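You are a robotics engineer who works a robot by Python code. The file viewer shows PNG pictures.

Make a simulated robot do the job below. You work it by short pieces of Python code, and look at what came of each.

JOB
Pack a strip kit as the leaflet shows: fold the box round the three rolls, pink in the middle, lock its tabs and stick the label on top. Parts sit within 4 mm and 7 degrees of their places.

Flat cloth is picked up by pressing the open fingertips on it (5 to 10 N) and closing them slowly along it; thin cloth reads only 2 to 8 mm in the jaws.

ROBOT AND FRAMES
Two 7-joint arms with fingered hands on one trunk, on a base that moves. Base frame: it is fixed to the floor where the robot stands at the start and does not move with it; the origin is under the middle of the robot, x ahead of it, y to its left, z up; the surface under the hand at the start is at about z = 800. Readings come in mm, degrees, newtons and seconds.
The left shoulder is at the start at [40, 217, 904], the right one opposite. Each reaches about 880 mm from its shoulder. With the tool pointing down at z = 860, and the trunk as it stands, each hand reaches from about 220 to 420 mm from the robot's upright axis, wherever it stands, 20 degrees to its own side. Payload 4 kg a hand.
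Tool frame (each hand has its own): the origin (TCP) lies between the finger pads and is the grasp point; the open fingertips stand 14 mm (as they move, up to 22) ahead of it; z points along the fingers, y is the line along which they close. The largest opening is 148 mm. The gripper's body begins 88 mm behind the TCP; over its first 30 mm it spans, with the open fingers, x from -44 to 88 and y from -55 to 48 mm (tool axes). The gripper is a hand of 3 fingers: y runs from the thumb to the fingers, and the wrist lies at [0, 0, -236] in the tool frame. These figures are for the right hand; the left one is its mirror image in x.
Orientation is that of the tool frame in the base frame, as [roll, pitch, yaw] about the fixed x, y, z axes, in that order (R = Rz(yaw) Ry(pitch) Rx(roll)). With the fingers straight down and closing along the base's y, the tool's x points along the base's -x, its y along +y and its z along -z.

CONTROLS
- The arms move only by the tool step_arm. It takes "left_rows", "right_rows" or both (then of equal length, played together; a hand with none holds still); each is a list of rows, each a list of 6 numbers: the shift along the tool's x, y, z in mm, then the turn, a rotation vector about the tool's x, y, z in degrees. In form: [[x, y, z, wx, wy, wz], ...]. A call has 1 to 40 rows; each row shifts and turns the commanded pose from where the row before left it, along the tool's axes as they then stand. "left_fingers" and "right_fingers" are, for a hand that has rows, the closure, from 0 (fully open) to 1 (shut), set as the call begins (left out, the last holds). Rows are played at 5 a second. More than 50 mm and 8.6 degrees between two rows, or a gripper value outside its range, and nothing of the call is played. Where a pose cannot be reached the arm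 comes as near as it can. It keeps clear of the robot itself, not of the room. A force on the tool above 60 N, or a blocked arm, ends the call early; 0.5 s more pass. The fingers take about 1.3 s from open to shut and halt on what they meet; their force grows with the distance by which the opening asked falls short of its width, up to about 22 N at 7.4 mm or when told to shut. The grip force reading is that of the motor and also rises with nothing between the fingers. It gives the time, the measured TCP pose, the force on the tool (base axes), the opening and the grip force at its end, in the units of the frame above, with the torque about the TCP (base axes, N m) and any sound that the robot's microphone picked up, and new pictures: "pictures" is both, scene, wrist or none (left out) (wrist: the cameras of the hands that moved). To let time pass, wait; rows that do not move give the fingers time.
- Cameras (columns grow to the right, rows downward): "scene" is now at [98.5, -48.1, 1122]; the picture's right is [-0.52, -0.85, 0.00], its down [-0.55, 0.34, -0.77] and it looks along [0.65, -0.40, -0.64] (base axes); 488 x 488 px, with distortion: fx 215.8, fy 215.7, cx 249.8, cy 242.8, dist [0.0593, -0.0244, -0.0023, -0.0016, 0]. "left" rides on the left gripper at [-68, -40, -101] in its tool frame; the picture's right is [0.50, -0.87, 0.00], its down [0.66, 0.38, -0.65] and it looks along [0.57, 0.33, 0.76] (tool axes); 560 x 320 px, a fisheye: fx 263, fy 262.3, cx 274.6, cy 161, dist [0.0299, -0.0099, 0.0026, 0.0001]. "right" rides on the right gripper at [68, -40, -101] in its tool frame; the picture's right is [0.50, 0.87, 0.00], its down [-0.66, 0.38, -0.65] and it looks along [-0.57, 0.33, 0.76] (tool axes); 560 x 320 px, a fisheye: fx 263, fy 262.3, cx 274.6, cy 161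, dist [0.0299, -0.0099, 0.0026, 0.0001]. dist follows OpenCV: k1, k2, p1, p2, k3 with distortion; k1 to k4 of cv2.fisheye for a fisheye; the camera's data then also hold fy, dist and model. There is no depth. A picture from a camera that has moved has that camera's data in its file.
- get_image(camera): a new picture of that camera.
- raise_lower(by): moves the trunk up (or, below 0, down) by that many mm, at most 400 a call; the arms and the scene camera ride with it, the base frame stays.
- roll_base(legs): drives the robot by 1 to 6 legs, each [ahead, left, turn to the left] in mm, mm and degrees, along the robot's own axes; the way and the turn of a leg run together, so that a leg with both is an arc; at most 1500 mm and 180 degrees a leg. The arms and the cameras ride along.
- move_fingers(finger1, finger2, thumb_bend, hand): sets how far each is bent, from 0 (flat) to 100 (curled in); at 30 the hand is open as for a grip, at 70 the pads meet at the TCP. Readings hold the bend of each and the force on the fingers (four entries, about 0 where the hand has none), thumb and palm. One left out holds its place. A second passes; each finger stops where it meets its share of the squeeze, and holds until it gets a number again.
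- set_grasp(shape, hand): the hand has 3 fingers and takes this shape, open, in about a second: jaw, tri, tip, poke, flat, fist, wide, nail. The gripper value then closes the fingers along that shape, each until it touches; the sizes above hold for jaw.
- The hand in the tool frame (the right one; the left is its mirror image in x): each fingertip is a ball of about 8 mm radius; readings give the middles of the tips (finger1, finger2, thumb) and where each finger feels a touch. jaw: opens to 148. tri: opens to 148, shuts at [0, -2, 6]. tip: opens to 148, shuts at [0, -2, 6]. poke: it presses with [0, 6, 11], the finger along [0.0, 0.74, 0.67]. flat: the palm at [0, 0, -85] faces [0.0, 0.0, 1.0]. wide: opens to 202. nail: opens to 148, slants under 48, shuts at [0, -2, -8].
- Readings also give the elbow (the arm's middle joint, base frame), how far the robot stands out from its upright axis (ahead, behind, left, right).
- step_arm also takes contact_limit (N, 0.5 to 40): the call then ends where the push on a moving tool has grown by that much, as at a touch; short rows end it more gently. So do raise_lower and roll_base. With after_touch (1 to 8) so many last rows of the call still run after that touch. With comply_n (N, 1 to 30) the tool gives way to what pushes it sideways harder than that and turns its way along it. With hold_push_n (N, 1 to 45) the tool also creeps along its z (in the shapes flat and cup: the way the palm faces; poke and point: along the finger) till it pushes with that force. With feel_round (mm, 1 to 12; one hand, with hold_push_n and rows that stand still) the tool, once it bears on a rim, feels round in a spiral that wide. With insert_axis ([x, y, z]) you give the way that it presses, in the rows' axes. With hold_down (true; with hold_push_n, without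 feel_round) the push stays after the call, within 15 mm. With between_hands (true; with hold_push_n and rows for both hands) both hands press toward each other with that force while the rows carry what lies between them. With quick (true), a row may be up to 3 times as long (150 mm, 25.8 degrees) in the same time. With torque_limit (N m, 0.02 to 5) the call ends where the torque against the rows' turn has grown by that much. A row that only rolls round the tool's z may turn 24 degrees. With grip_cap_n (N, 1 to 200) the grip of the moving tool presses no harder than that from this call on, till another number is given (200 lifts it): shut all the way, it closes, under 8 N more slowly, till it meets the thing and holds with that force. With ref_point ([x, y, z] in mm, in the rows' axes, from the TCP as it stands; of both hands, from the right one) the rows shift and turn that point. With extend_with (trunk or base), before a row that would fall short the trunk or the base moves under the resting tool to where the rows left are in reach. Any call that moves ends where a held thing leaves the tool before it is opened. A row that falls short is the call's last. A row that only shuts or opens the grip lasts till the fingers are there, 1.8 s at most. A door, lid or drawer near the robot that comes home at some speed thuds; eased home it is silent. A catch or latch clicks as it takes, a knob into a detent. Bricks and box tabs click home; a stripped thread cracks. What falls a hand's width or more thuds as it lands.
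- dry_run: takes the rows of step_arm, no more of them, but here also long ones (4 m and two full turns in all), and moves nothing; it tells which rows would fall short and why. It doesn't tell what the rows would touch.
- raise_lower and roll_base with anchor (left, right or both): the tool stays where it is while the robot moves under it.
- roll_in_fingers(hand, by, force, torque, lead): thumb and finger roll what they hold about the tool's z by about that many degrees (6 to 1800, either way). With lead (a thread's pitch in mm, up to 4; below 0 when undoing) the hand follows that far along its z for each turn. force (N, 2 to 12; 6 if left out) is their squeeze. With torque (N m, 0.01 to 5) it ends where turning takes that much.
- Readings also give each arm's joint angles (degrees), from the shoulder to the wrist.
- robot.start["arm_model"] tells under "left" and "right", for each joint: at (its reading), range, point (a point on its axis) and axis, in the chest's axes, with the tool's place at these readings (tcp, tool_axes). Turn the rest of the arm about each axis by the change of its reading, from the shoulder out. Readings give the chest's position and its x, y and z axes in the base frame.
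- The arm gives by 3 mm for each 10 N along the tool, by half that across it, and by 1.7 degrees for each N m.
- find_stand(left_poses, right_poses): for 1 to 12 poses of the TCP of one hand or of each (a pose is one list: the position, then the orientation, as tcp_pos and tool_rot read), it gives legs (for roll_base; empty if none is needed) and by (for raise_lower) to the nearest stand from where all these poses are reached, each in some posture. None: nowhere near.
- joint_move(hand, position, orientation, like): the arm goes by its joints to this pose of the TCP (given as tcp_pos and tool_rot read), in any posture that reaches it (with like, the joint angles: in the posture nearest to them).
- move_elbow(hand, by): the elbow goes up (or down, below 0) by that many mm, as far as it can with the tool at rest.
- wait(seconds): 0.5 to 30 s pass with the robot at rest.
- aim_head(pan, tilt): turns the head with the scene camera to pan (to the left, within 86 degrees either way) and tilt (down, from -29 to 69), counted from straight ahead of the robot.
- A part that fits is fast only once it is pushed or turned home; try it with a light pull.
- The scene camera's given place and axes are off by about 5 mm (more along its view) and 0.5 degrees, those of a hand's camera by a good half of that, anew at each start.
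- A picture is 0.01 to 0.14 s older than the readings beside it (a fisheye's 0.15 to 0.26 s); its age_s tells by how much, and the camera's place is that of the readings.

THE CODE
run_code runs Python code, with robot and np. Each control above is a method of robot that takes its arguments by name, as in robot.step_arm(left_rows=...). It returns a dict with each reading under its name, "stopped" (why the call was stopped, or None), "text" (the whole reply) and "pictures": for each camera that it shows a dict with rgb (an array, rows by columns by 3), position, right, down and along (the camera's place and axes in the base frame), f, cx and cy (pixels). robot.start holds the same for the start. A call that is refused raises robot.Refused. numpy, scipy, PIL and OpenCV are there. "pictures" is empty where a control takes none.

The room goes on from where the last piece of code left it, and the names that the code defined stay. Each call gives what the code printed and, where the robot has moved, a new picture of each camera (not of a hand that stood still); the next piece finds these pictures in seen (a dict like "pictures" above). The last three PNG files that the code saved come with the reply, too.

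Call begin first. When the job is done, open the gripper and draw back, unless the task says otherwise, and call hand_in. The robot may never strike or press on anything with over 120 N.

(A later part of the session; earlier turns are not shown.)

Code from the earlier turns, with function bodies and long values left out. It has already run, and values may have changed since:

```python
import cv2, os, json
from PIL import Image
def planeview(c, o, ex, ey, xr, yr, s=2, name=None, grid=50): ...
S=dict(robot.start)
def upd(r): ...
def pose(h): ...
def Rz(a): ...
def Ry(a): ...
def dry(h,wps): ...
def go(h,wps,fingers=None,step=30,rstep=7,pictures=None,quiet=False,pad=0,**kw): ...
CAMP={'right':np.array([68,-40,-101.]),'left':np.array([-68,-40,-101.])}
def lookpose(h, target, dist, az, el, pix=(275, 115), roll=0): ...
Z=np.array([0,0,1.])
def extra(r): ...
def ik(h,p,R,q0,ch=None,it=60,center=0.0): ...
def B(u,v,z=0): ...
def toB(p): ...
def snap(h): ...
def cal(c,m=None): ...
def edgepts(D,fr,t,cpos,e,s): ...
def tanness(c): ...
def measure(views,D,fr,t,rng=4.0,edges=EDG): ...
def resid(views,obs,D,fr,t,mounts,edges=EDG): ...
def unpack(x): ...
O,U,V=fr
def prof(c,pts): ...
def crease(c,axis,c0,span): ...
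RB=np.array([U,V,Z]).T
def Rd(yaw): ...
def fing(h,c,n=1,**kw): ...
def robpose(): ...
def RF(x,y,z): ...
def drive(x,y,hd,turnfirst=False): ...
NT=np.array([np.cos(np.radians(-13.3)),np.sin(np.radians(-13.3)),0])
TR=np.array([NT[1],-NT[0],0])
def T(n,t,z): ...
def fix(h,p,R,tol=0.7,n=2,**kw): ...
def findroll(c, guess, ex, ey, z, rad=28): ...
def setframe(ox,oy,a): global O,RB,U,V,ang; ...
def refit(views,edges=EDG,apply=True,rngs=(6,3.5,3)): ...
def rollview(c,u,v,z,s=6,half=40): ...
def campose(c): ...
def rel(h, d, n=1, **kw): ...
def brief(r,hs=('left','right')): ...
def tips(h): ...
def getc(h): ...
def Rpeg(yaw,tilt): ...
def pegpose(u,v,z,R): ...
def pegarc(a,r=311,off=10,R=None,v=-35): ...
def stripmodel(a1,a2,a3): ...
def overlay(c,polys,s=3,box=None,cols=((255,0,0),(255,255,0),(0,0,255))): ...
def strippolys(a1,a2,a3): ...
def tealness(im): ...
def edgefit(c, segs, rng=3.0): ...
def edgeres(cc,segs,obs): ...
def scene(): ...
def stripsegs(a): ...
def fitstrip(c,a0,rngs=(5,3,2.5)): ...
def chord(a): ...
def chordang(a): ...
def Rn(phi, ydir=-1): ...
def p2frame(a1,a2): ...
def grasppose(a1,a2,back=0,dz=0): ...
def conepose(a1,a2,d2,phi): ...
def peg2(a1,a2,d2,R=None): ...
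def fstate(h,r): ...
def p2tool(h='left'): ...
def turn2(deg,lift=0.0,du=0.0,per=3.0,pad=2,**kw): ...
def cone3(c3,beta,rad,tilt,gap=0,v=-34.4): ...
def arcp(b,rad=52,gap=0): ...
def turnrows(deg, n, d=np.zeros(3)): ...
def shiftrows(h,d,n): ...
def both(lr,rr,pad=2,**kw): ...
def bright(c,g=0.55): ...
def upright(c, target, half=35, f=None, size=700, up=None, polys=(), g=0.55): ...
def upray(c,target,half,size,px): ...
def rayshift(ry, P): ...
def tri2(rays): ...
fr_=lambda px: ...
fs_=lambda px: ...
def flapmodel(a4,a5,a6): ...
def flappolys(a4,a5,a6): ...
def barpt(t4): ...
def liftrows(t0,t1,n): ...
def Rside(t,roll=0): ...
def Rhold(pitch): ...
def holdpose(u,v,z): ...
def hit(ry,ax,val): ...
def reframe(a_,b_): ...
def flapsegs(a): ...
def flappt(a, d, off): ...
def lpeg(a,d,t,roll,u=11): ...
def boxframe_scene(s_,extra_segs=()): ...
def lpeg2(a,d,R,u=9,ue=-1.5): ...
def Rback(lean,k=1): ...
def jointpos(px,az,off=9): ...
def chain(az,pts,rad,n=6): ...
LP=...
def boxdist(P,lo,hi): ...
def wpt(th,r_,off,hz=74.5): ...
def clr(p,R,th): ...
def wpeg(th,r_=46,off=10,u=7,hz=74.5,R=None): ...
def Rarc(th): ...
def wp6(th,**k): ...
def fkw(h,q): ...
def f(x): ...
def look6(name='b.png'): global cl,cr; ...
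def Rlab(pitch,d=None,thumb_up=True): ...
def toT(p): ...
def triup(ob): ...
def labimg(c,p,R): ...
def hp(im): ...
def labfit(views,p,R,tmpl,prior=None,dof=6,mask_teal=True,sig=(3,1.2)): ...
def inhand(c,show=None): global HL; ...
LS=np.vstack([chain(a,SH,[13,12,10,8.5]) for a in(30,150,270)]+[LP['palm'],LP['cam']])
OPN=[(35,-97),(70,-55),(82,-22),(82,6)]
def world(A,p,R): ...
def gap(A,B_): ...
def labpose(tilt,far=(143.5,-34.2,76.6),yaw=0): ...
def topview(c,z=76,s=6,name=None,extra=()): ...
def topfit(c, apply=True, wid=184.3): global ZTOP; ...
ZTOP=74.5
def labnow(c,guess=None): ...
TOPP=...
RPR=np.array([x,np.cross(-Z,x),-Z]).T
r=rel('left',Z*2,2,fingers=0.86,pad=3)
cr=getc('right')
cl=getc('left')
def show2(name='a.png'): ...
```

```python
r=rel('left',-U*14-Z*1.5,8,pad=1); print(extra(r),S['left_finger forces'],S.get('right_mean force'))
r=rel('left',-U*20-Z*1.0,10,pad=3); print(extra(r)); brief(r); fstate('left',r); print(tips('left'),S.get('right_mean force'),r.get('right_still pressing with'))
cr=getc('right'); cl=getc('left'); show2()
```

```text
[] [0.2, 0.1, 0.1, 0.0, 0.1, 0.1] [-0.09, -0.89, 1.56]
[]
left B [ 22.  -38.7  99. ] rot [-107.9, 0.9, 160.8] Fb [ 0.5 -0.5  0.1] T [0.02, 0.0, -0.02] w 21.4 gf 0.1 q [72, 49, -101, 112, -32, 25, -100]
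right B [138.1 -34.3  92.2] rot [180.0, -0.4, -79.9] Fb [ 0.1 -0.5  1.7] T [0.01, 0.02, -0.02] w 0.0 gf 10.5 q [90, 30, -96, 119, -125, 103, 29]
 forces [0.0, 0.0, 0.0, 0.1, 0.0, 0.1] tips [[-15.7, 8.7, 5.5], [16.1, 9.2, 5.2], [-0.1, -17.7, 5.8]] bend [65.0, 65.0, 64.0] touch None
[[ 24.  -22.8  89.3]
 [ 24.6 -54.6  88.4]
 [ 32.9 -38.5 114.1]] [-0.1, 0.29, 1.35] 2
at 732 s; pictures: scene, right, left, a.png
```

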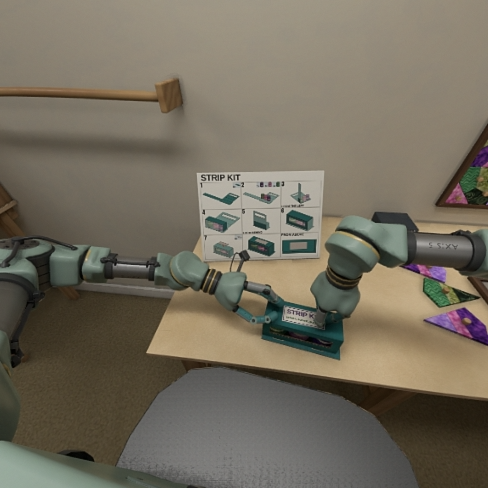

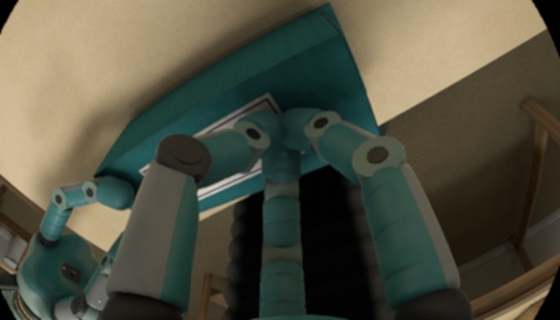

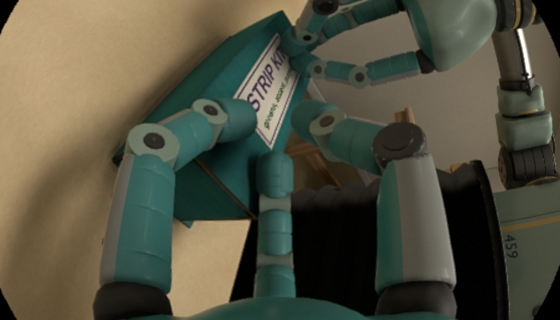

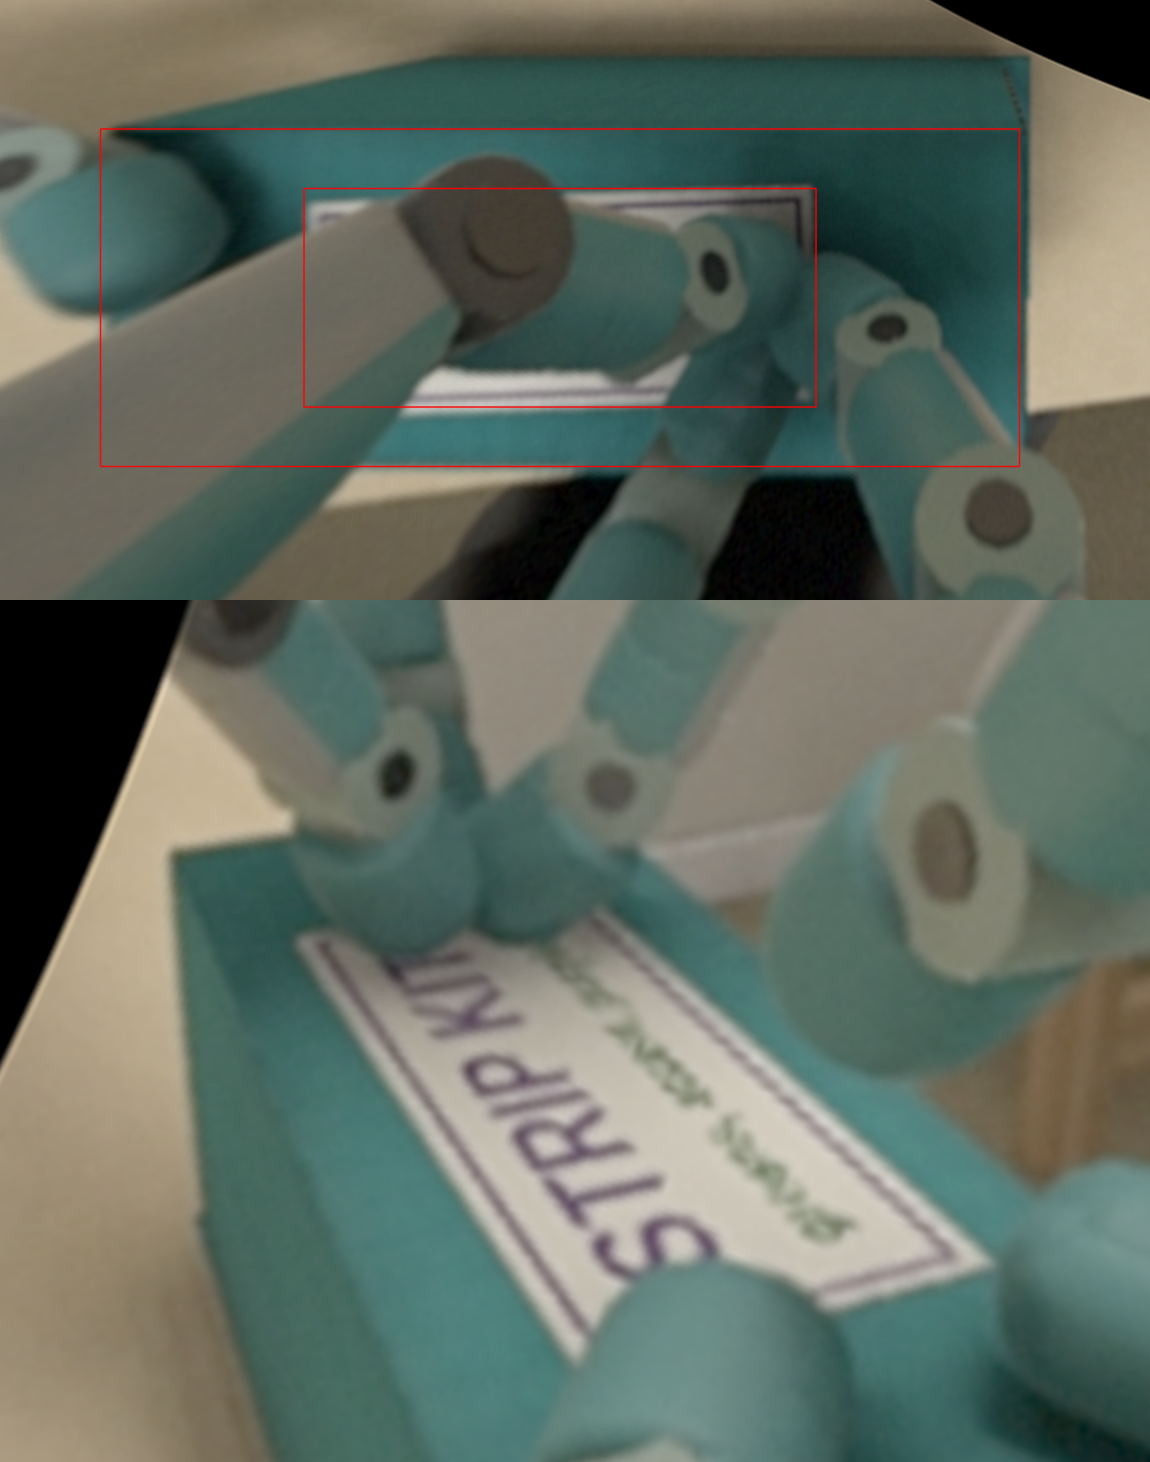

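```python
r=rel('left',-U*50+Z*30,4,pad=0)
r=rel('right',Z*12,4,pad=0); print(extra(r))
OBS2=lookpose('right',B(92,-34,76),215,150,72,pix=(275,100),roll=0)
r=go('right',[(B(130,-34,150),RPR),OBS2],step=20,pad=1); r=fing('right',0.0,8)
cr=snap('right'); topfit(cr)
lp=labnow(cr,(B(92,-35,73.5),RB@Rz(2)))
_=topview(cr,ZTOP,name='a.png')
```

```text
[]
right B [ 94.3 -29.2 167.3] rot [-175.1, -8.1, -60.3] Fb [ 0.6 -0.2  0.8] T [-0.02, 0.02, -0.01] w 0.0 gf 9.9 q [102, 22, -95, 121, -124, 106, 17]
n [7, 7, 21, 20] shift [1.  0.9] dang -0.24 ztop 76.1 med 0.06
n [7, 7, 21, 20] shift [ 0.1 -0. ] dang -0.06 ztop 75.9 med 0.08
centre [ 92.4 -35.9  74.1] far [144.1 -34.3  74.3] yaw 1.8 tilt -0.3 roll -0.3 score 0.955
at 740 s; pictures: scene, right, left, a.png
```

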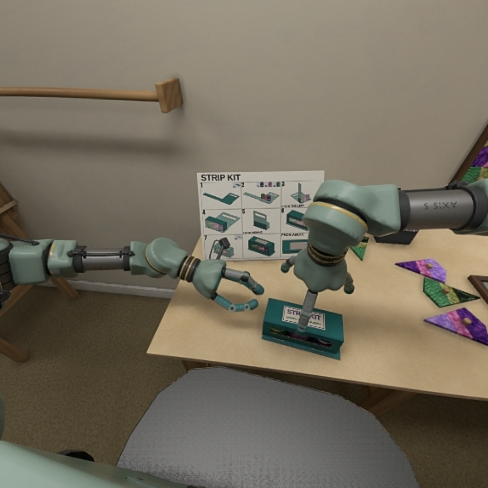

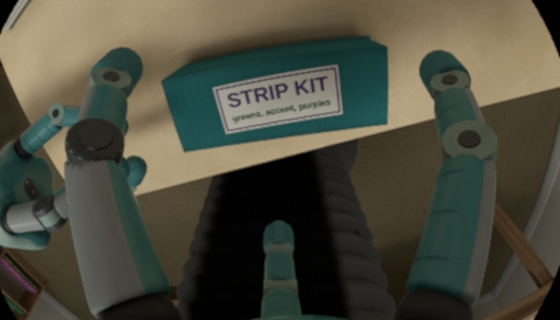

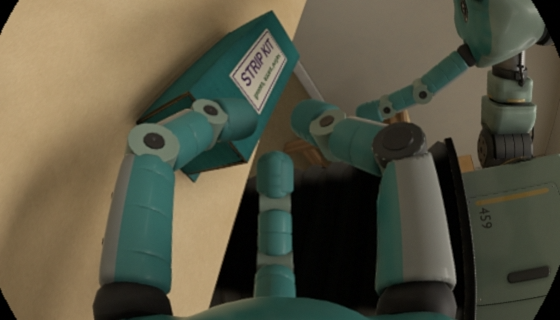

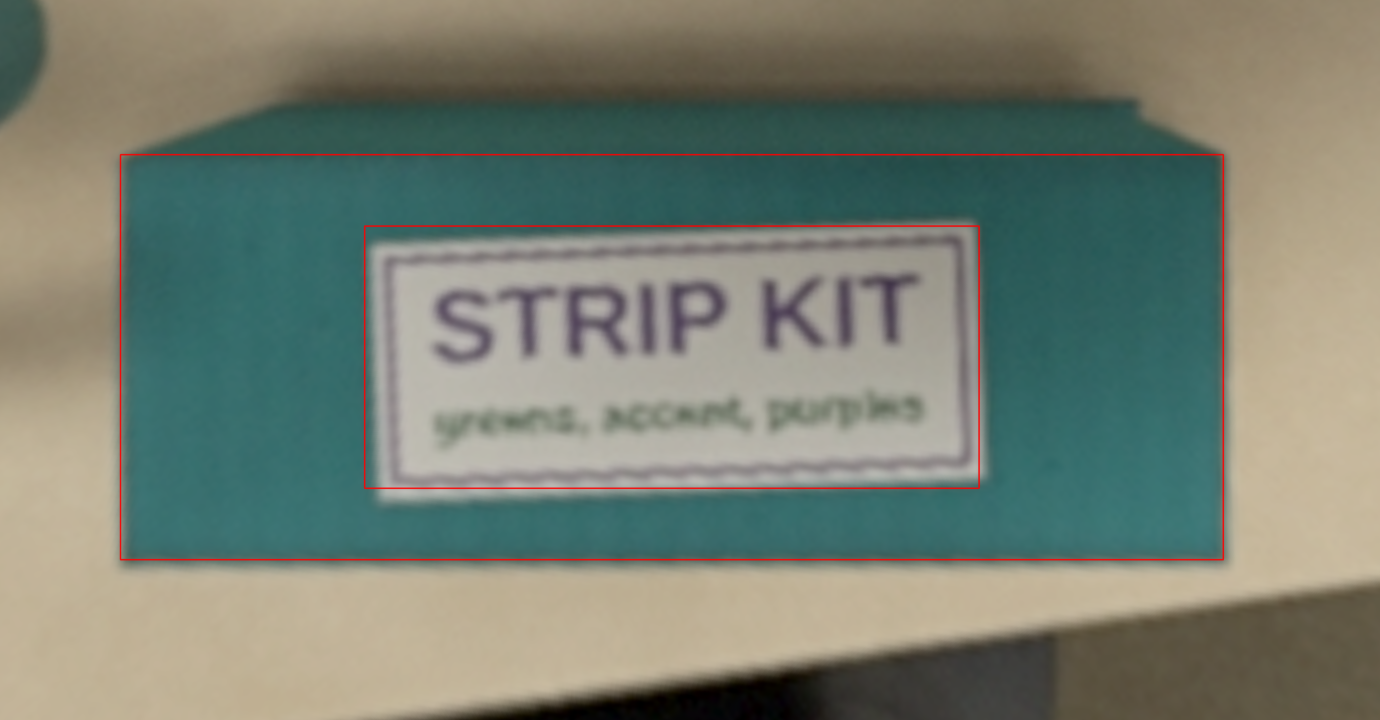

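```python
r=go('right',[(B(93,-35,125),RPR)],step=20,pad=1,quiet=True); r=fing('right',1.0,8,grip_cap_n=10)
def press(u,v,F=10,n=10):
    r=go('right',[(B(u,v,97),RPR)],step=15,pad=1,quiet=True)
    r=go('right',[(B(u,v,91.5),RPR)],step=3,pad=0,quiet=True)
    r=upd(robot.step_arm(right_rows=[[0]*6]*n,hold_push_n=F)); print((u,v),toB(pose('right')[0]),RB.T@np.array(S['right_mean force']),S['right_finger forces'],r.get('heard'),r['stopped'])
    r=rel('right',Z*11,4,pad=0); 
    if r.get('heard'): print(r['heard'])
for u,v in ((93,-35),(60,-36),(126,-34)): press(u,v,n=14)
brief(r,('right',))
cl=getc('left'); Image.fromarray(upright(cl,(92,-34,76),80,size=1000)).save('a.png')
```

```text
(93, -35) [ 91.2 -34.5  91.4] [ 0.7 -0.8  9.5] [0.0, 0.0, 0.0, 0.1, 0.0, 0.0] None None
(60, -36) [ 59.7 -36.5  91.5] [ 0.9 -0.5  9.4] [0.1, 0.0, 0.0, 0.0, 0.0, 0.1] None None
(126, -34) [125.6 -34.5  91.5] [ 0.6 -0.9  9. ] [0.0, 0.1, 0.1, 0.0, 0.1, 0.0] None None
right B [126.4 -34.4  97.7] rot [179.8, 0.0, -79.8] Fb [0.4 0.6 0.1] T [-0.01, 0.0, 0.03] w 0.3 gf 10.3 q [91, 28, -95, 118, -124, 103, 30]
at 766 s; pictures: scene, right, a.png
```

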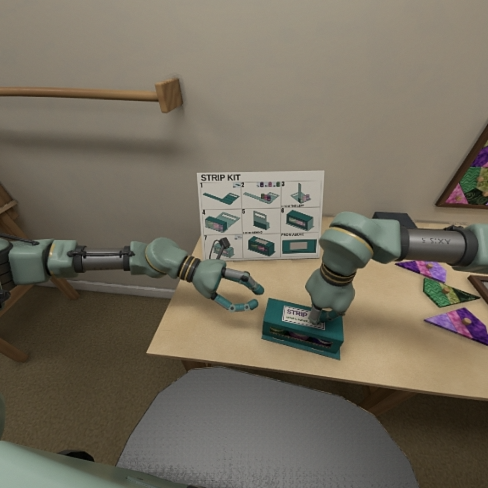

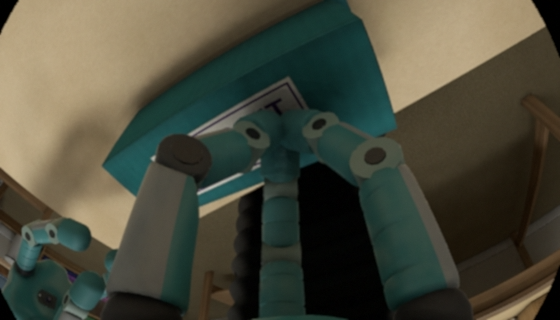

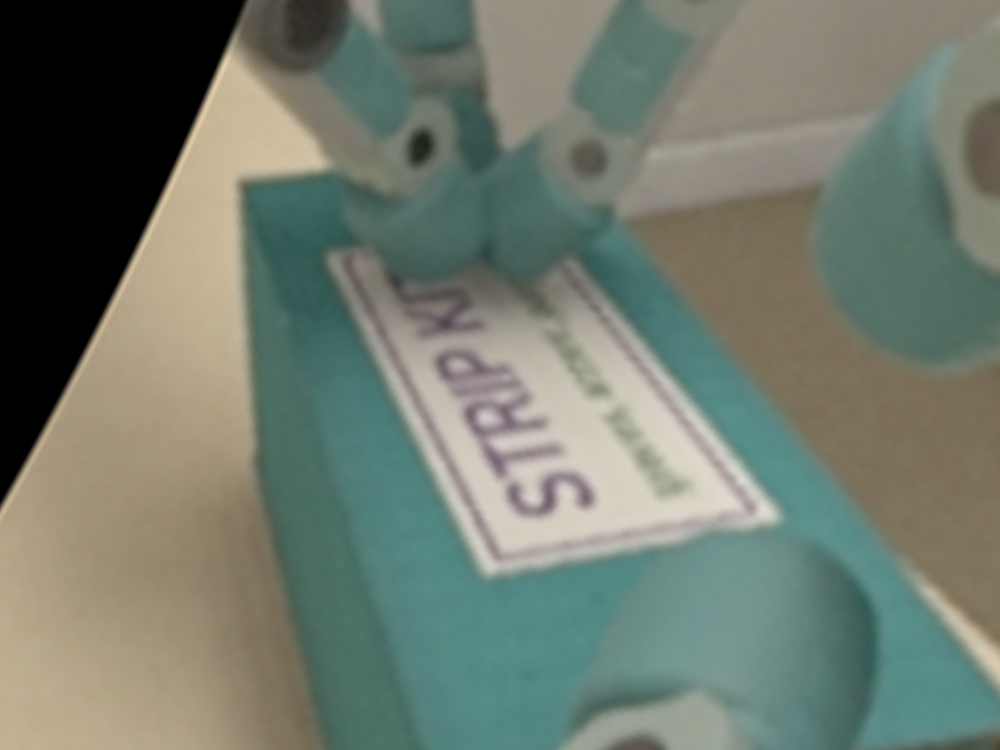

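```python
for u,v in ((132,-23),(133,-45),(54,-47),(53,-25)): press(u,v,n=10)
press(93,-35,F=14,n=14)
# light wipe as a stick test, watched by the resting left camera
cA=getc('left')
r=go('right',[(B(118,-34,97),RPR)],step=15,pad=1,quiet=True); r=go('right',[(B(118,-34,92.5),RPR)],step=3,pad=0,quiet=True)
r=upd(robot.step_arm(right_rows=[[0]*6]*8,hold_push_n=1.5)); print(RB.T@np.array(S['right_mean force']))
r=upd(robot.step_arm(right_rows=shiftrows('right',-U*3,6)+[[0]*6]*4,hold_push_n=1.5)); print(toB(pose('right')[0]),RB.T@np.array(S['right_mean force']))
r=rel('right',Z*12,4,pad=0)
r=go('right',[(B(120,-34,140),RPR),OBS2],step=20,pad=1,quiet=True); r=fing('right',0.0,8)
cr=snap('right'); topfit(cr)
lp=labnow(cr,(B(92,-35,73.5),RB@Rz(2)))
_=topview(cr,ZTOP,name='a.png')
```

```text
(132, -23) [130.6 -22.7  91. ] [ 0.3 -1.3  8.9] [0.0, 0.1, 0.0, 0.1, 0.0, 0.0] None None
(133, -45) [133.2 -44.1  91.3] [ 0.7 -0.9  8.7] [0.1, 0.0, 0.0, 0.0, 0.0, 0.0] None None
(54, -47) [ 54.  -47.8  91.4] [ 0.  -1.   9.3] [0.1, 0.0, 0.0, 0.0, 0.1, 0.1] None None
(53, -25) [ 52.3 -23.2  92.2] [ 0.6 -1.1  9.3] [0.0, 0.0, 0.0, 0.1, 0.0, 0.1] None None
(93, -35) [ 93.2 -36.   91.5] [ 1.1 -1.8 12.8] [0.1, 0.1, 0.1, 0.1, 0.0, 0.1] None None
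[-0.1  0.7  1.7]
[113.4 -33.5  91.9] [ 0.1 -0.1  1.1]
n [7, 7, 21, 20] shift [-0.9  0.4] dang 0.15 ztop 75.4 med 0.15
n [7, 7, 21, 20] shift [-0.  -0.1] dang 0.04 ztop 75.4 med 0.14
centre [ 92.5 -36.   73.7] far [144.1 -34.5  73.9] yaw 1.7 tilt -0.2 roll 0.2 score 0.956
at 806 s; pictures: scene, right, a.png
```

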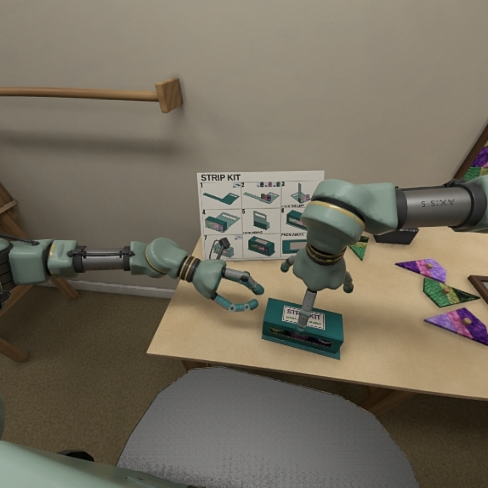

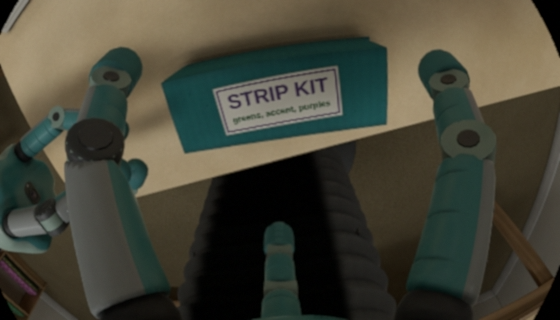

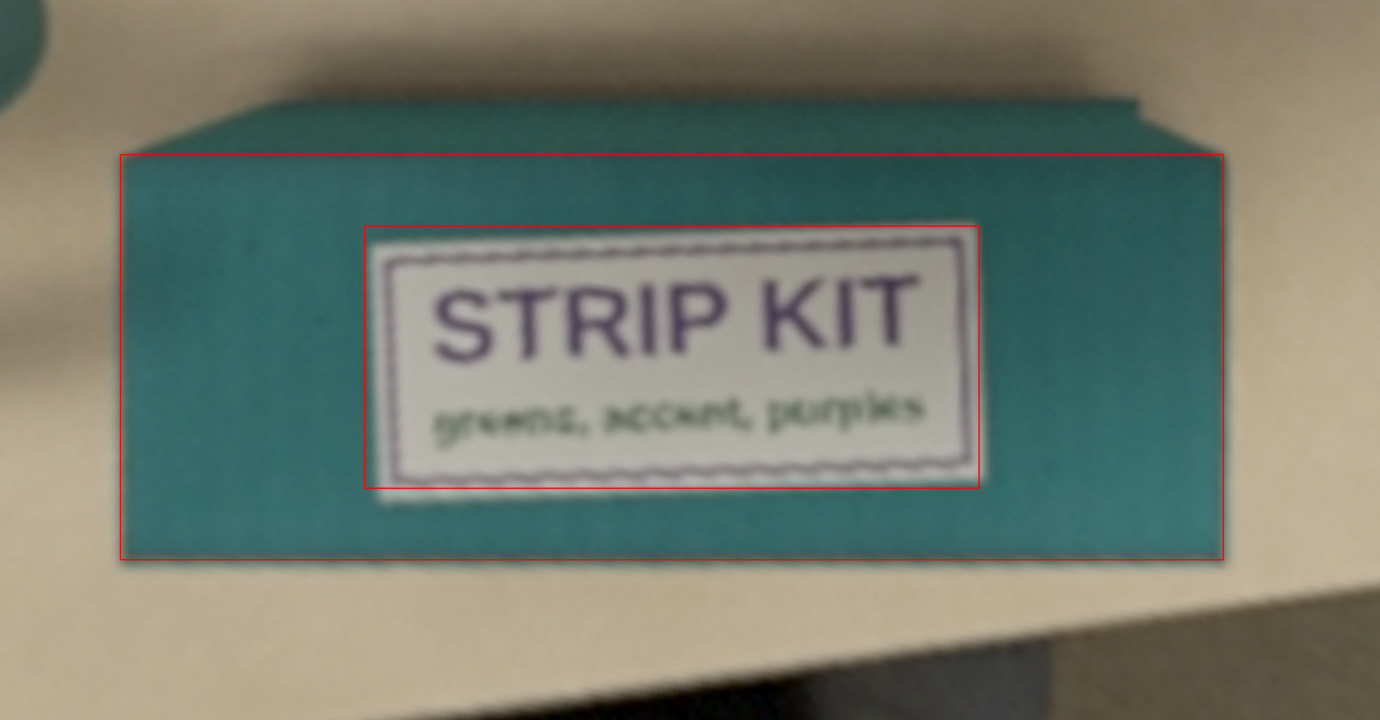

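```python
p,R=pose('right'); r=go('right',[(p+Z*60,R),(B(300,-20,260),R)],step=30,pad=1)
LO=np.vstack([chain(a,OPN,[13,12,10,8.5]) for a in(30,150,270)]+[LP['palm'],LP['cam']])
for az,el,roll,dist in ((-20,25,0,170),(-30,25,-60,160),(-30,25,60,160),(-35,25,90,160),(-35,25,-90,160),(-40,22,-120,160),(-40,22,120,160)):
    w=lookpose('left',B(92,-55,42),dist,az,el,pix=(275,55),roll=roll); p,R=w
    W=world(LS,p,R); Pb=toB(W[:,:3]); cb=(boxdist(Pb,np.array([-2,-79,0]),np.array([196,1.5,77]))-W[:,3]).min()
    q,ep,er,e_=ik('left',p,R,S['left_joint angles']); print(az,el,roll,toB(p),RB.T@R[:,2],toB(p+R@CAMP['left']),np.round(q),round(ep,1),'box',round(cb),'minz',round((Pb[:,2]-W[:,3]).min()),'wrist',toB(p-236*R[:,2]))
```

```text
right B [299.9 -18.1 260.7] rot [-175.4, -8.3, -60.5] Fb [ 0.1 -0.3 -0.2] T [-0.02, 0.01, 0.02] w 147.3 gf 0.0 q [119, 55, -99, 124, -114, 112, -17]
-20 25 0 [ 92.7 -81.3 103.3] [-0.   0.7 -0.7] [  94.9 -209.   113.8] [   3.  -23.  -54.  134.    4. -139.    8.] 0.0 box 11 minz 88 wrist [  96.8 -254.7  263.4]
-30 25 -60 [ 50.  -75.3  79.1] [ 0.4  0.7 -0.5] [  69.5 -198.3  109.6] [ 120.  -23. -133.  144. -164.   97.  -44.] 31.4 box -8 minz 53 wrist [ -40.2 -251.7  207.4]
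-30 25 60 [125.9 -87.4  78.8] [-0.1  0.8 -0.5] [  69.5 -198.3  109.6] [   6.  -16.  -69.  121.   -9. -134.  -38.] 0.0 box -7 minz 52 wrist [ 158.5 -283.7  205.6]
-35 25 90 [ 126.4 -100.8   58.6] [-0.1  0.9 -0.4] [  57.1 -195.7  109.6] [  13.   -7.  -82.  120.   -7. -135.  -52.] 0.0 box 6 minz 31 wrist [ 147.  -316.2  152.8]
-35 25 -90 [ 40.2 -79.2  59. ] [ 0.5  0.8 -0.4] [  57.1 -195.7  109.6] [  80.   16. -141.  144.   16. -118. -168.] 0.0 box -10 minz 32 wrist [ -78.4 -259.3  154.8]
-40 22 -120 [ 40.9 -85.2  36.5] [ 0.6  0.8 -0.2] [  43.9 -195.3  101.9] [  69.   20. -143.  135.   -7. -116. -146.] 0.0 box -8 minz 9 wrist [ -90.3 -274.5   88.1]
-40 22 120 [ 113.6 -110.3   36.2] [ 0.1  1.  -0.2] [  43.9 -195.3  101.9] [  19.    5.  -95.  120.  -17. -125.  -71.] 0.0 box 16 minz 8 wrist [  99.9 -340.5   86.3]
at 809 s; pictures: scene, right
```

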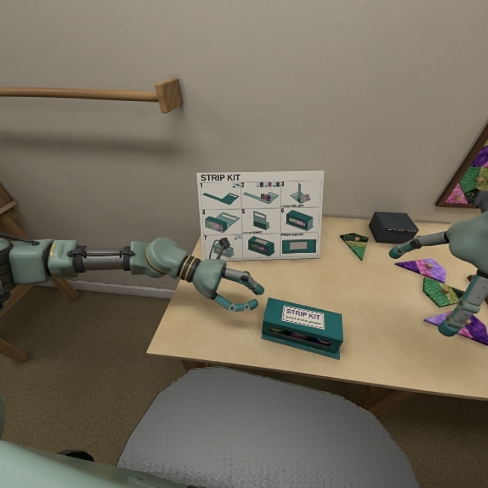

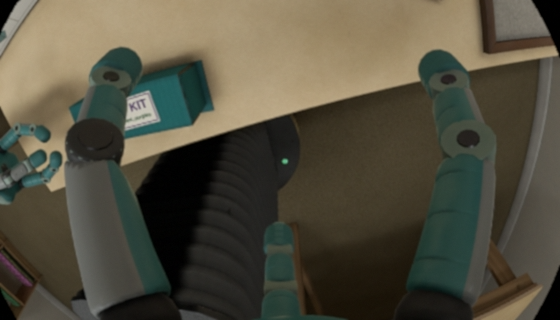

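```python
r=go('right',[(B(330,-20,270),Rback(25))],step=30,pad=2,quiet=True)
cr=snap('right'); c=cal(cr)
im=planeview(bright(c,0.6),T(0,0,0),TR,NT,(-600,1400),(-1600,400),0.5,grid=200)
Image.fromarray(im).save('a.png'); Image.fromarray(bright(cr)['rgb']).resize((1120,640),Image.BICUBIC).save('b.png')
```

```text
at 811 s; pictures: scene, right, a.png, b.png
```

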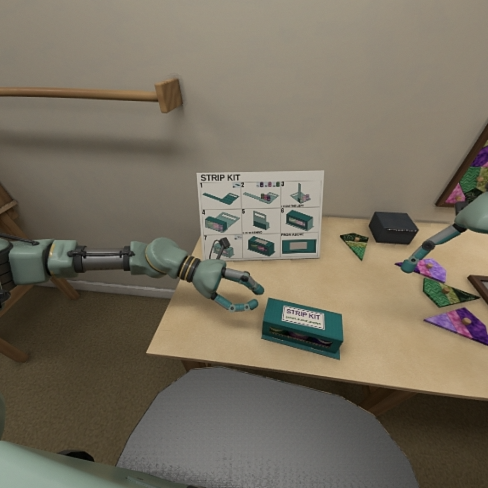

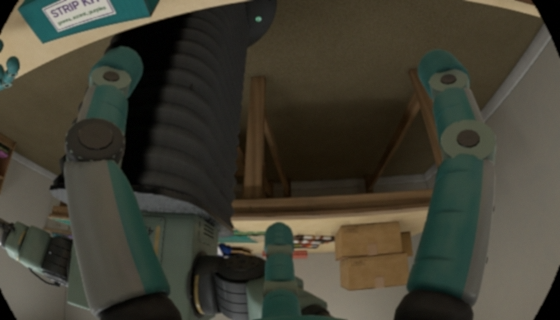

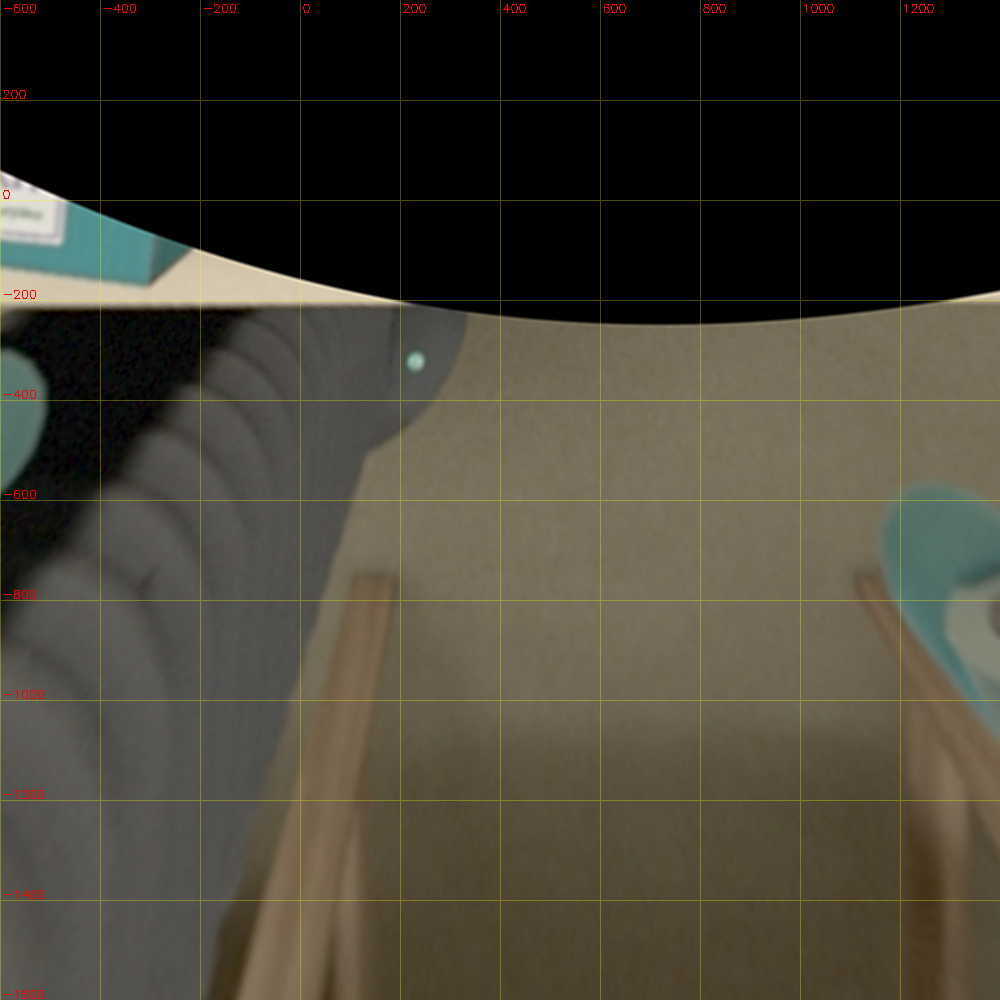

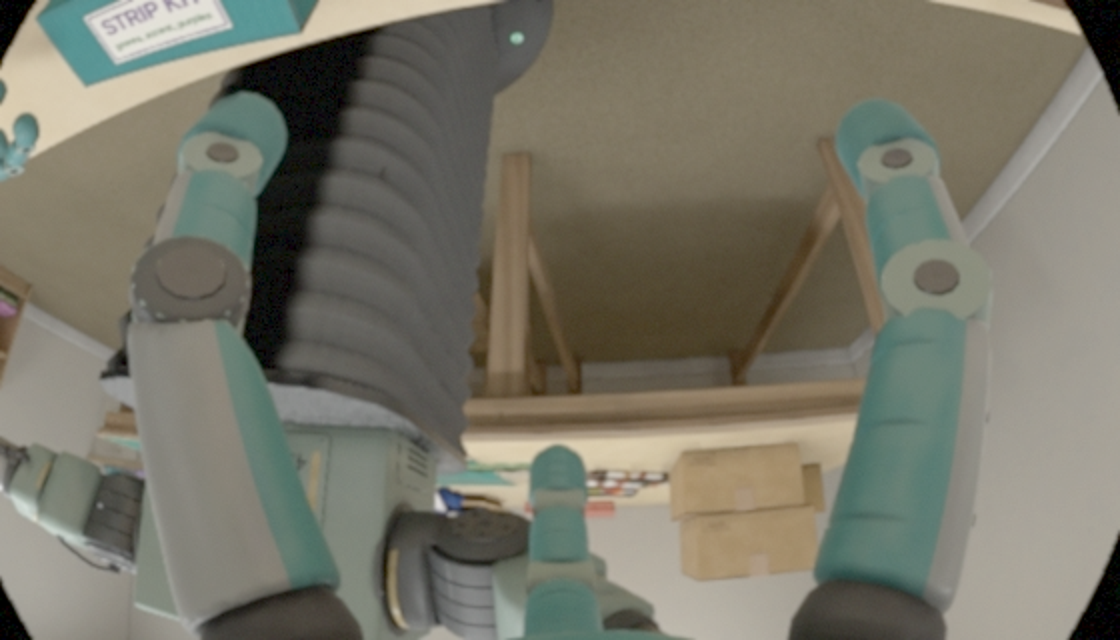

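```python
p,R=pose('left'); r=go('left',[(B(-60,-40,230),R)],step=25,pad=1,fingers=0.9)
r=upd(robot.roll_base(legs=[[-170,0,0]])); print(r['stopped'],extra(r),toT(np.array([*robpose()[:2],0]))); brief(r)
p0,R0=pose('left')
for az,el,roll,dist in ((-20,18,0,200),(-20,18,180,200),(-20,18,-90,200),(-20,18,-150,200)):
    w=lookpose('left',B(92,-55,42),dist,az,el,pix=(275,55),roll=roll); p,R=w
    W=world(LS,p,R); Pb=toB(W[:,:3]); cb=(boxdist(Pb,np.array([-2,-79,0]),np.array([196,1.5,77]))-W[:,3]).min(); ct=(boxdist(toT(W[:,:3]),np.array([248,-400,700]),np.array([900,2000,801]))-W[:,3]).min()
    print(az,el,roll,toB(p),RB.T@R[:,2],'box',round(cb),'table',round(ct),'wrist',toB(p-236*R[:,2]),dry('left',[(p+Z*110,R),w])[:160])
```

```text
left B [-59.4 -40.8 231.4] rot [-107.9, 0.9, 160.8] Fb [-0.2  0.2  0.1] T [0.01, -0.04, -0.01] w 16.0 gf 0.0 q [88, 63, -97, 117, -36, 43, -91]
None [] [-221.4   69.9    0. ]
left B [ -49.8 -207.4  231.8] rot [-107.9, 0.5, 160.7] Fb [ 0.2 -0.2  0.3] T [-0.02, 0.0, 0.05] w 14.9 gf 0.0 q [91, 63, -100, 117, -34, 43, -92]
right B [ 340.  -189.1  269.5] rot [167.1, 21.4, -53.4] Fb [ 0.7 -0.4  0.9] T [-0.01, -0.03, 0.02] w 147.3 gf 0.0 q [121, 46, -114, 92, -101, 134, -63]
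-20 18 0 [  93.3 -117.1  108.9] [-0.   0.8 -0.6] box 35 table 94 wrist [  97.8 -308.7  246.7] left hand would fall short: row 13, 14 (row 13: joint 4 at its end (1 is at the shoulder); short by 7.0 mm and 8.0 degrees; another posture of the arm reaches t
-20 18 180 [  93.5 -144.6   24.4] [-0.  1. -0.] box 51 table 4 wrist [  97.  -380.6   25.6] left hand would fall short: row 6, 7, 8, 9, 10, 11, 12, 13, 14, 15, 16 (row 6: joint 4 at its end (1 is at the shoulder); short by 4.0 mm and 2.0 degrees; anoth
-20 18 -90 [  49.  -131.6   66.8] [ 0.3  0.9 -0.3] box 37 table 42 wrist [ -18.8 -346.5  137.2] every row is in reach
left fingertips at the last pose, as now bent (base frame): [[232.0, -180.0, 879.0], [241.0, -161.0, 865.0], [224.0, -178.0, 854.0]]
-20 18 -150 [  71.3 -143.1   30.2] [ 0.1  1.  -0. ] box 49 table 5 wrist [  38.9 -376.7   40.9] left hand would fall short: row 7, 8, 9, 10, 11, 12, 13, 14, 15, 16 (row 7: joint 4 at its end (1 is at the shoulder); short by 6.0 mm and 4.0 degrees; another
at 815 s; pictures: scene, right, left
```

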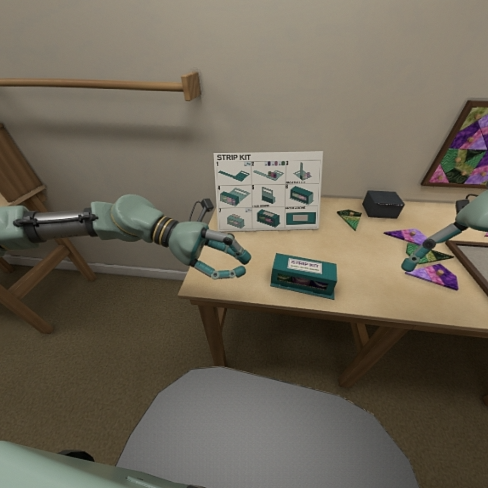

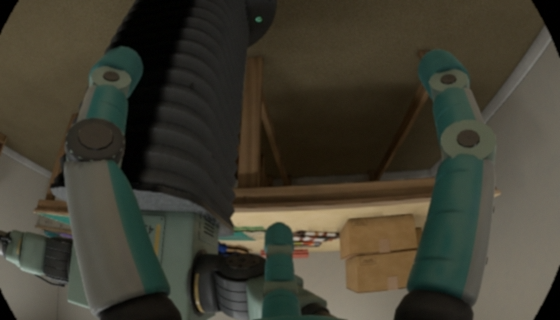

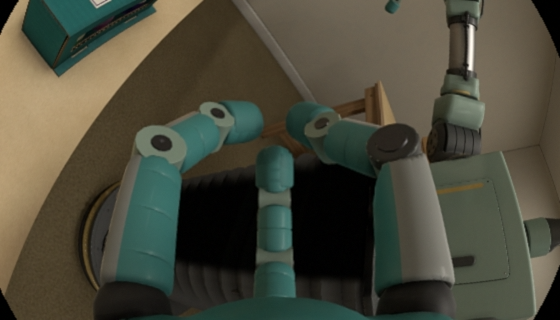

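```python
views=[]
for i,(u_,py) in enumerate(((70,50),(125,50))):
    w=lookpose('left',B(u_,-55,42),200,-20,18,pix=(275,py),roll=-80); p,R=w
    W=world(LS,p,R); Pb=toB(W[:,:3]); cb=(boxdist(Pb,np.array([-2,-79,0]),np.array([196,1.5,77]))-W[:,3]).min(); ct=(boxdist(toT(W[:,:3]),np.array([248,-400,700]),np.array([900,2000,801]))-W[:,3]).min()
    wps=[(p+Z*110,R),w] if i==0 else [w]
    t=dry('left',wps); print(round(cb),round(ct),t[:120])
    if t.startswith('every') and min(cb,ct)>25:
        r=go('left',wps,step=25,pad=2,fingers=1.0); views.append(snap('left'))
ims=[planeview(bright(cal(c),0.55),B(0,-69,0),U,Z,(-15,205),(-10,90),6,grid=0) for c in views]
Image.fromarray(np.vstack(ims)).save('a.png')
```

```text
35 48 left hand would fall short: row 14, 15, 16, 17, 18, 19, 20, 21 (row 14: joint 5 at its end (1 is at the shoulder); short
35 50 every row is in reach
left fingertips at the last pose, as now bent (base frame): [[221.0, -212.0, 885.0], [232.0, -191.
left B [  78.7 -130.3   75.3] rot [112.1, 24.2, 62.1] Fb [ 0.2 -0.   1.2] T [-0.04, 0.01, -0.01] w 0.0 gf 10.1 q [97, -5, -145, 126, 44, -119, -149]
at 822 s; pictures: scene, left, a.png
```

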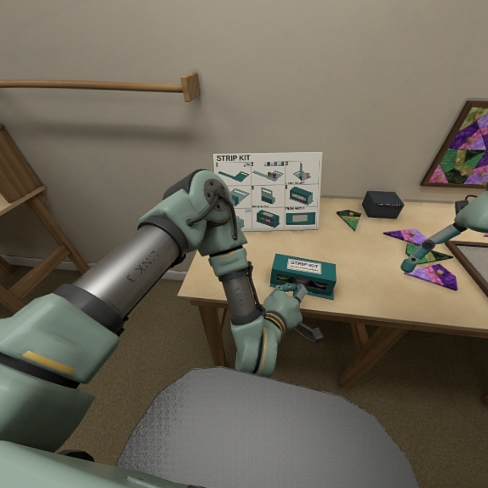

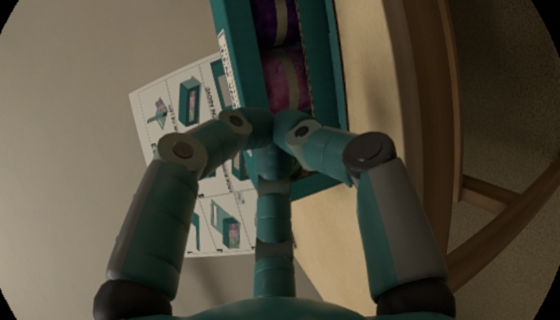

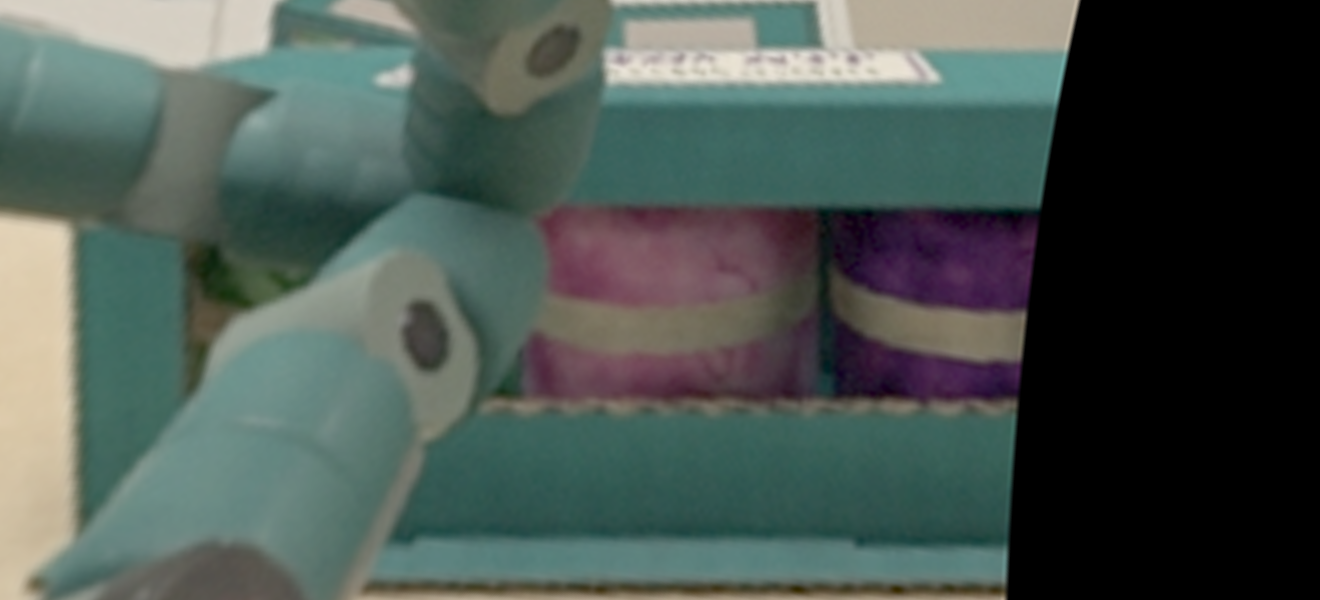

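```python
p,R=pose('left'); t=dry('left',[(p-U*62,R)]); print(t[:150])
if t.startswith('every'):
    r=go('left',[(p-U*62,R)],step=20,pad=2); views.append(snap('left'))
ims=[planeview(bright(cal(c),0.5),B(0,-69,0),U,Z,(-15,205),(-10,90),6,grid=0) for c in views]
Image.fromarray(np.vstack(ims)).save('a.png'); print([toB(cal(c)['position']) for c in views])
```

```text
every row is in reach
left fingertips at the last pose, as now bent (base frame): [[244.0, -149.0, 879.0], [249.0, -141.0, 874.0], [242.0, -146.0, 869
left B [  17.  -131.9   74.8] rot [112.1, 24.2, 62.1] Fb [-0.3 -0.4 -0.2] T [0.03, 0.0, 0.02] w 0.0 gf 9.7 q [96, 7, -146, 132, 33, -118, -155]
[array([ 123.7, -249.4,  103. ]), array([  62.4, -250.2,  104. ])]
at 824 s; pictures: scene, left, a.png
```

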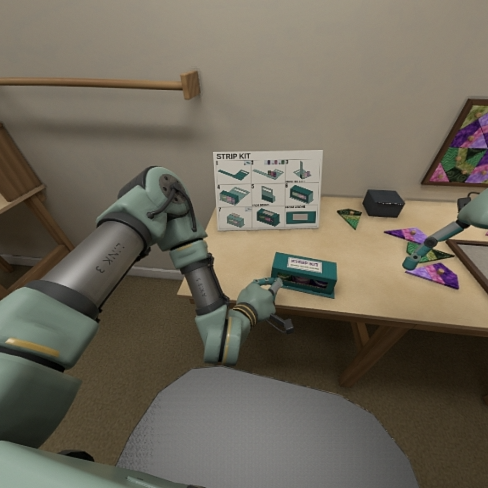

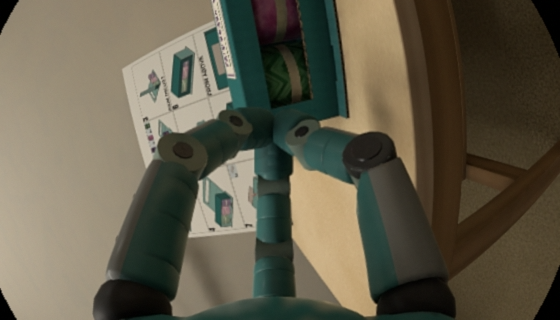

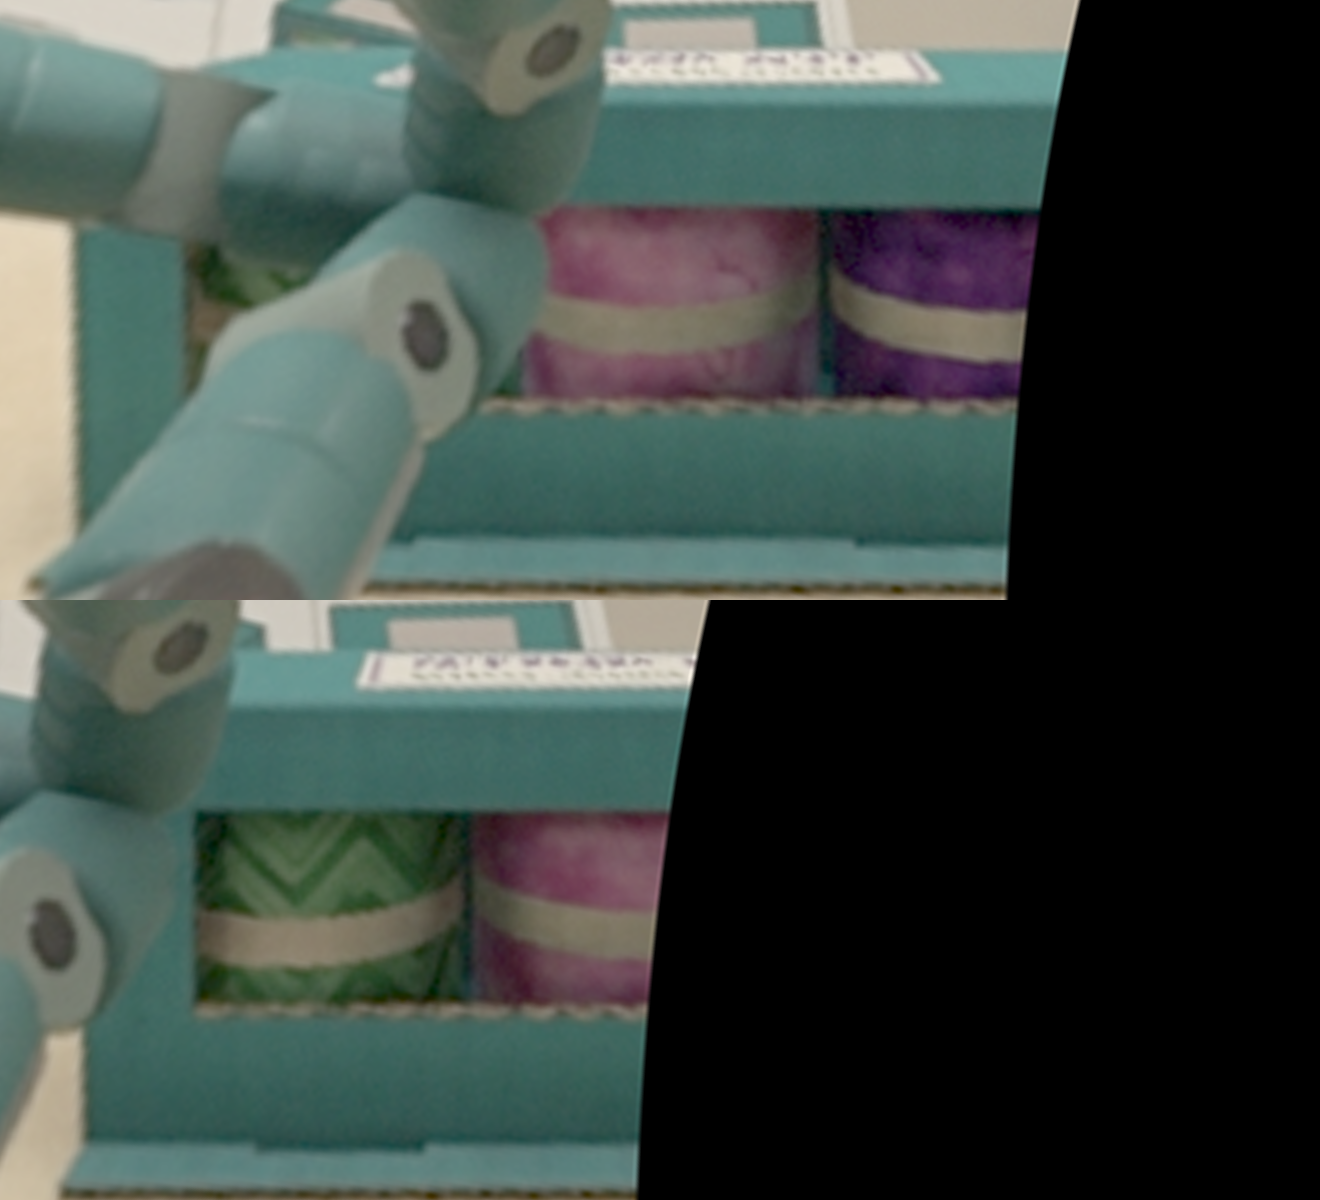

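```python
p,R=pose('left'); wps=[(p-V*15+Z*60-U*30,R),(B(-130,-150,200),Rz(-25)@R)]
t=dry('left',wps); print(t[:200])
if not t.startswith('every'):
    wps=[(p-V*15+Z*60-U*30,R),(p-V*10+Z*110-U*110,R)]; t=dry('left',wps); print(t[:200])
r=go('left',wps,step=25,pad=1)
r=fing('left',0.0,8); r=upd(robot.wait(seconds=3)); brief(r); print(r.get('heard'))
W=world(LO,*pose('left')); print('left gap to box',(boxdist(toB(W[:,:3]),np.array([-2,-79,0]),np.array([196,1.5,77]))-W[:,3]).min().round())
cs=scene(); Image.fromarray(cs['rgb'][130:350,170:480]).resize((1395,990),Image.BICUBIC).save('a.png')
```

```text
left hand would fall short: row 3, 4, 5, 6 (row 3: joint 3, 4 at its end (1 is at the shoulder); short by 12.0 mm and 2.0 degrees; another posture of the arm reaches the last pose; with extend_with th
left hand would fall short: row 3, 4, 5 (row 3: joint 3, 4 at its end (1 is at the shoulder); short by 15.0 mm and 0.0 degrees; the last pose is in reach with the trunk moved by 50.0 mm; with extend_w
left B [ -31.2 -141.4  146.7] rot [112.1, 24.2, 62.1] Fb [-0.5  0.4  0.5] T [-0.01, 0.01, -0.01] w 0.0 gf 9.1 q [107, 18, -147, 144, 31, -114, -160]
  >> left hand out of reach, approached as far as the arm can: row 5 (row 5: joint 3, 4 at its end (1 is at the shoulder); short by 24.0 mm and 0.0 degrees)
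left B [ -30.9 -141.   146.6] rot [112.1, 24.2, 62.1] Fb [-0.2 -0.1 -0.4] T [0.0, 0.02, -0.02] w 146.7 gf 0.1 q [107, 18, -147, 144, 31, -114, -160]
right B [ 341.  -190.5  269.3] rot [167.2, 21.4, -53.4] Fb [-0.1  1.1 -0.1] T [0.01, -0.03, -0.01] w 147.3 gf 0.0 q [122, 46, -114, 92, -101, 134, -64]
None
left gap to box 82.0
at 831 s; pictures: scene, left, a.png
```

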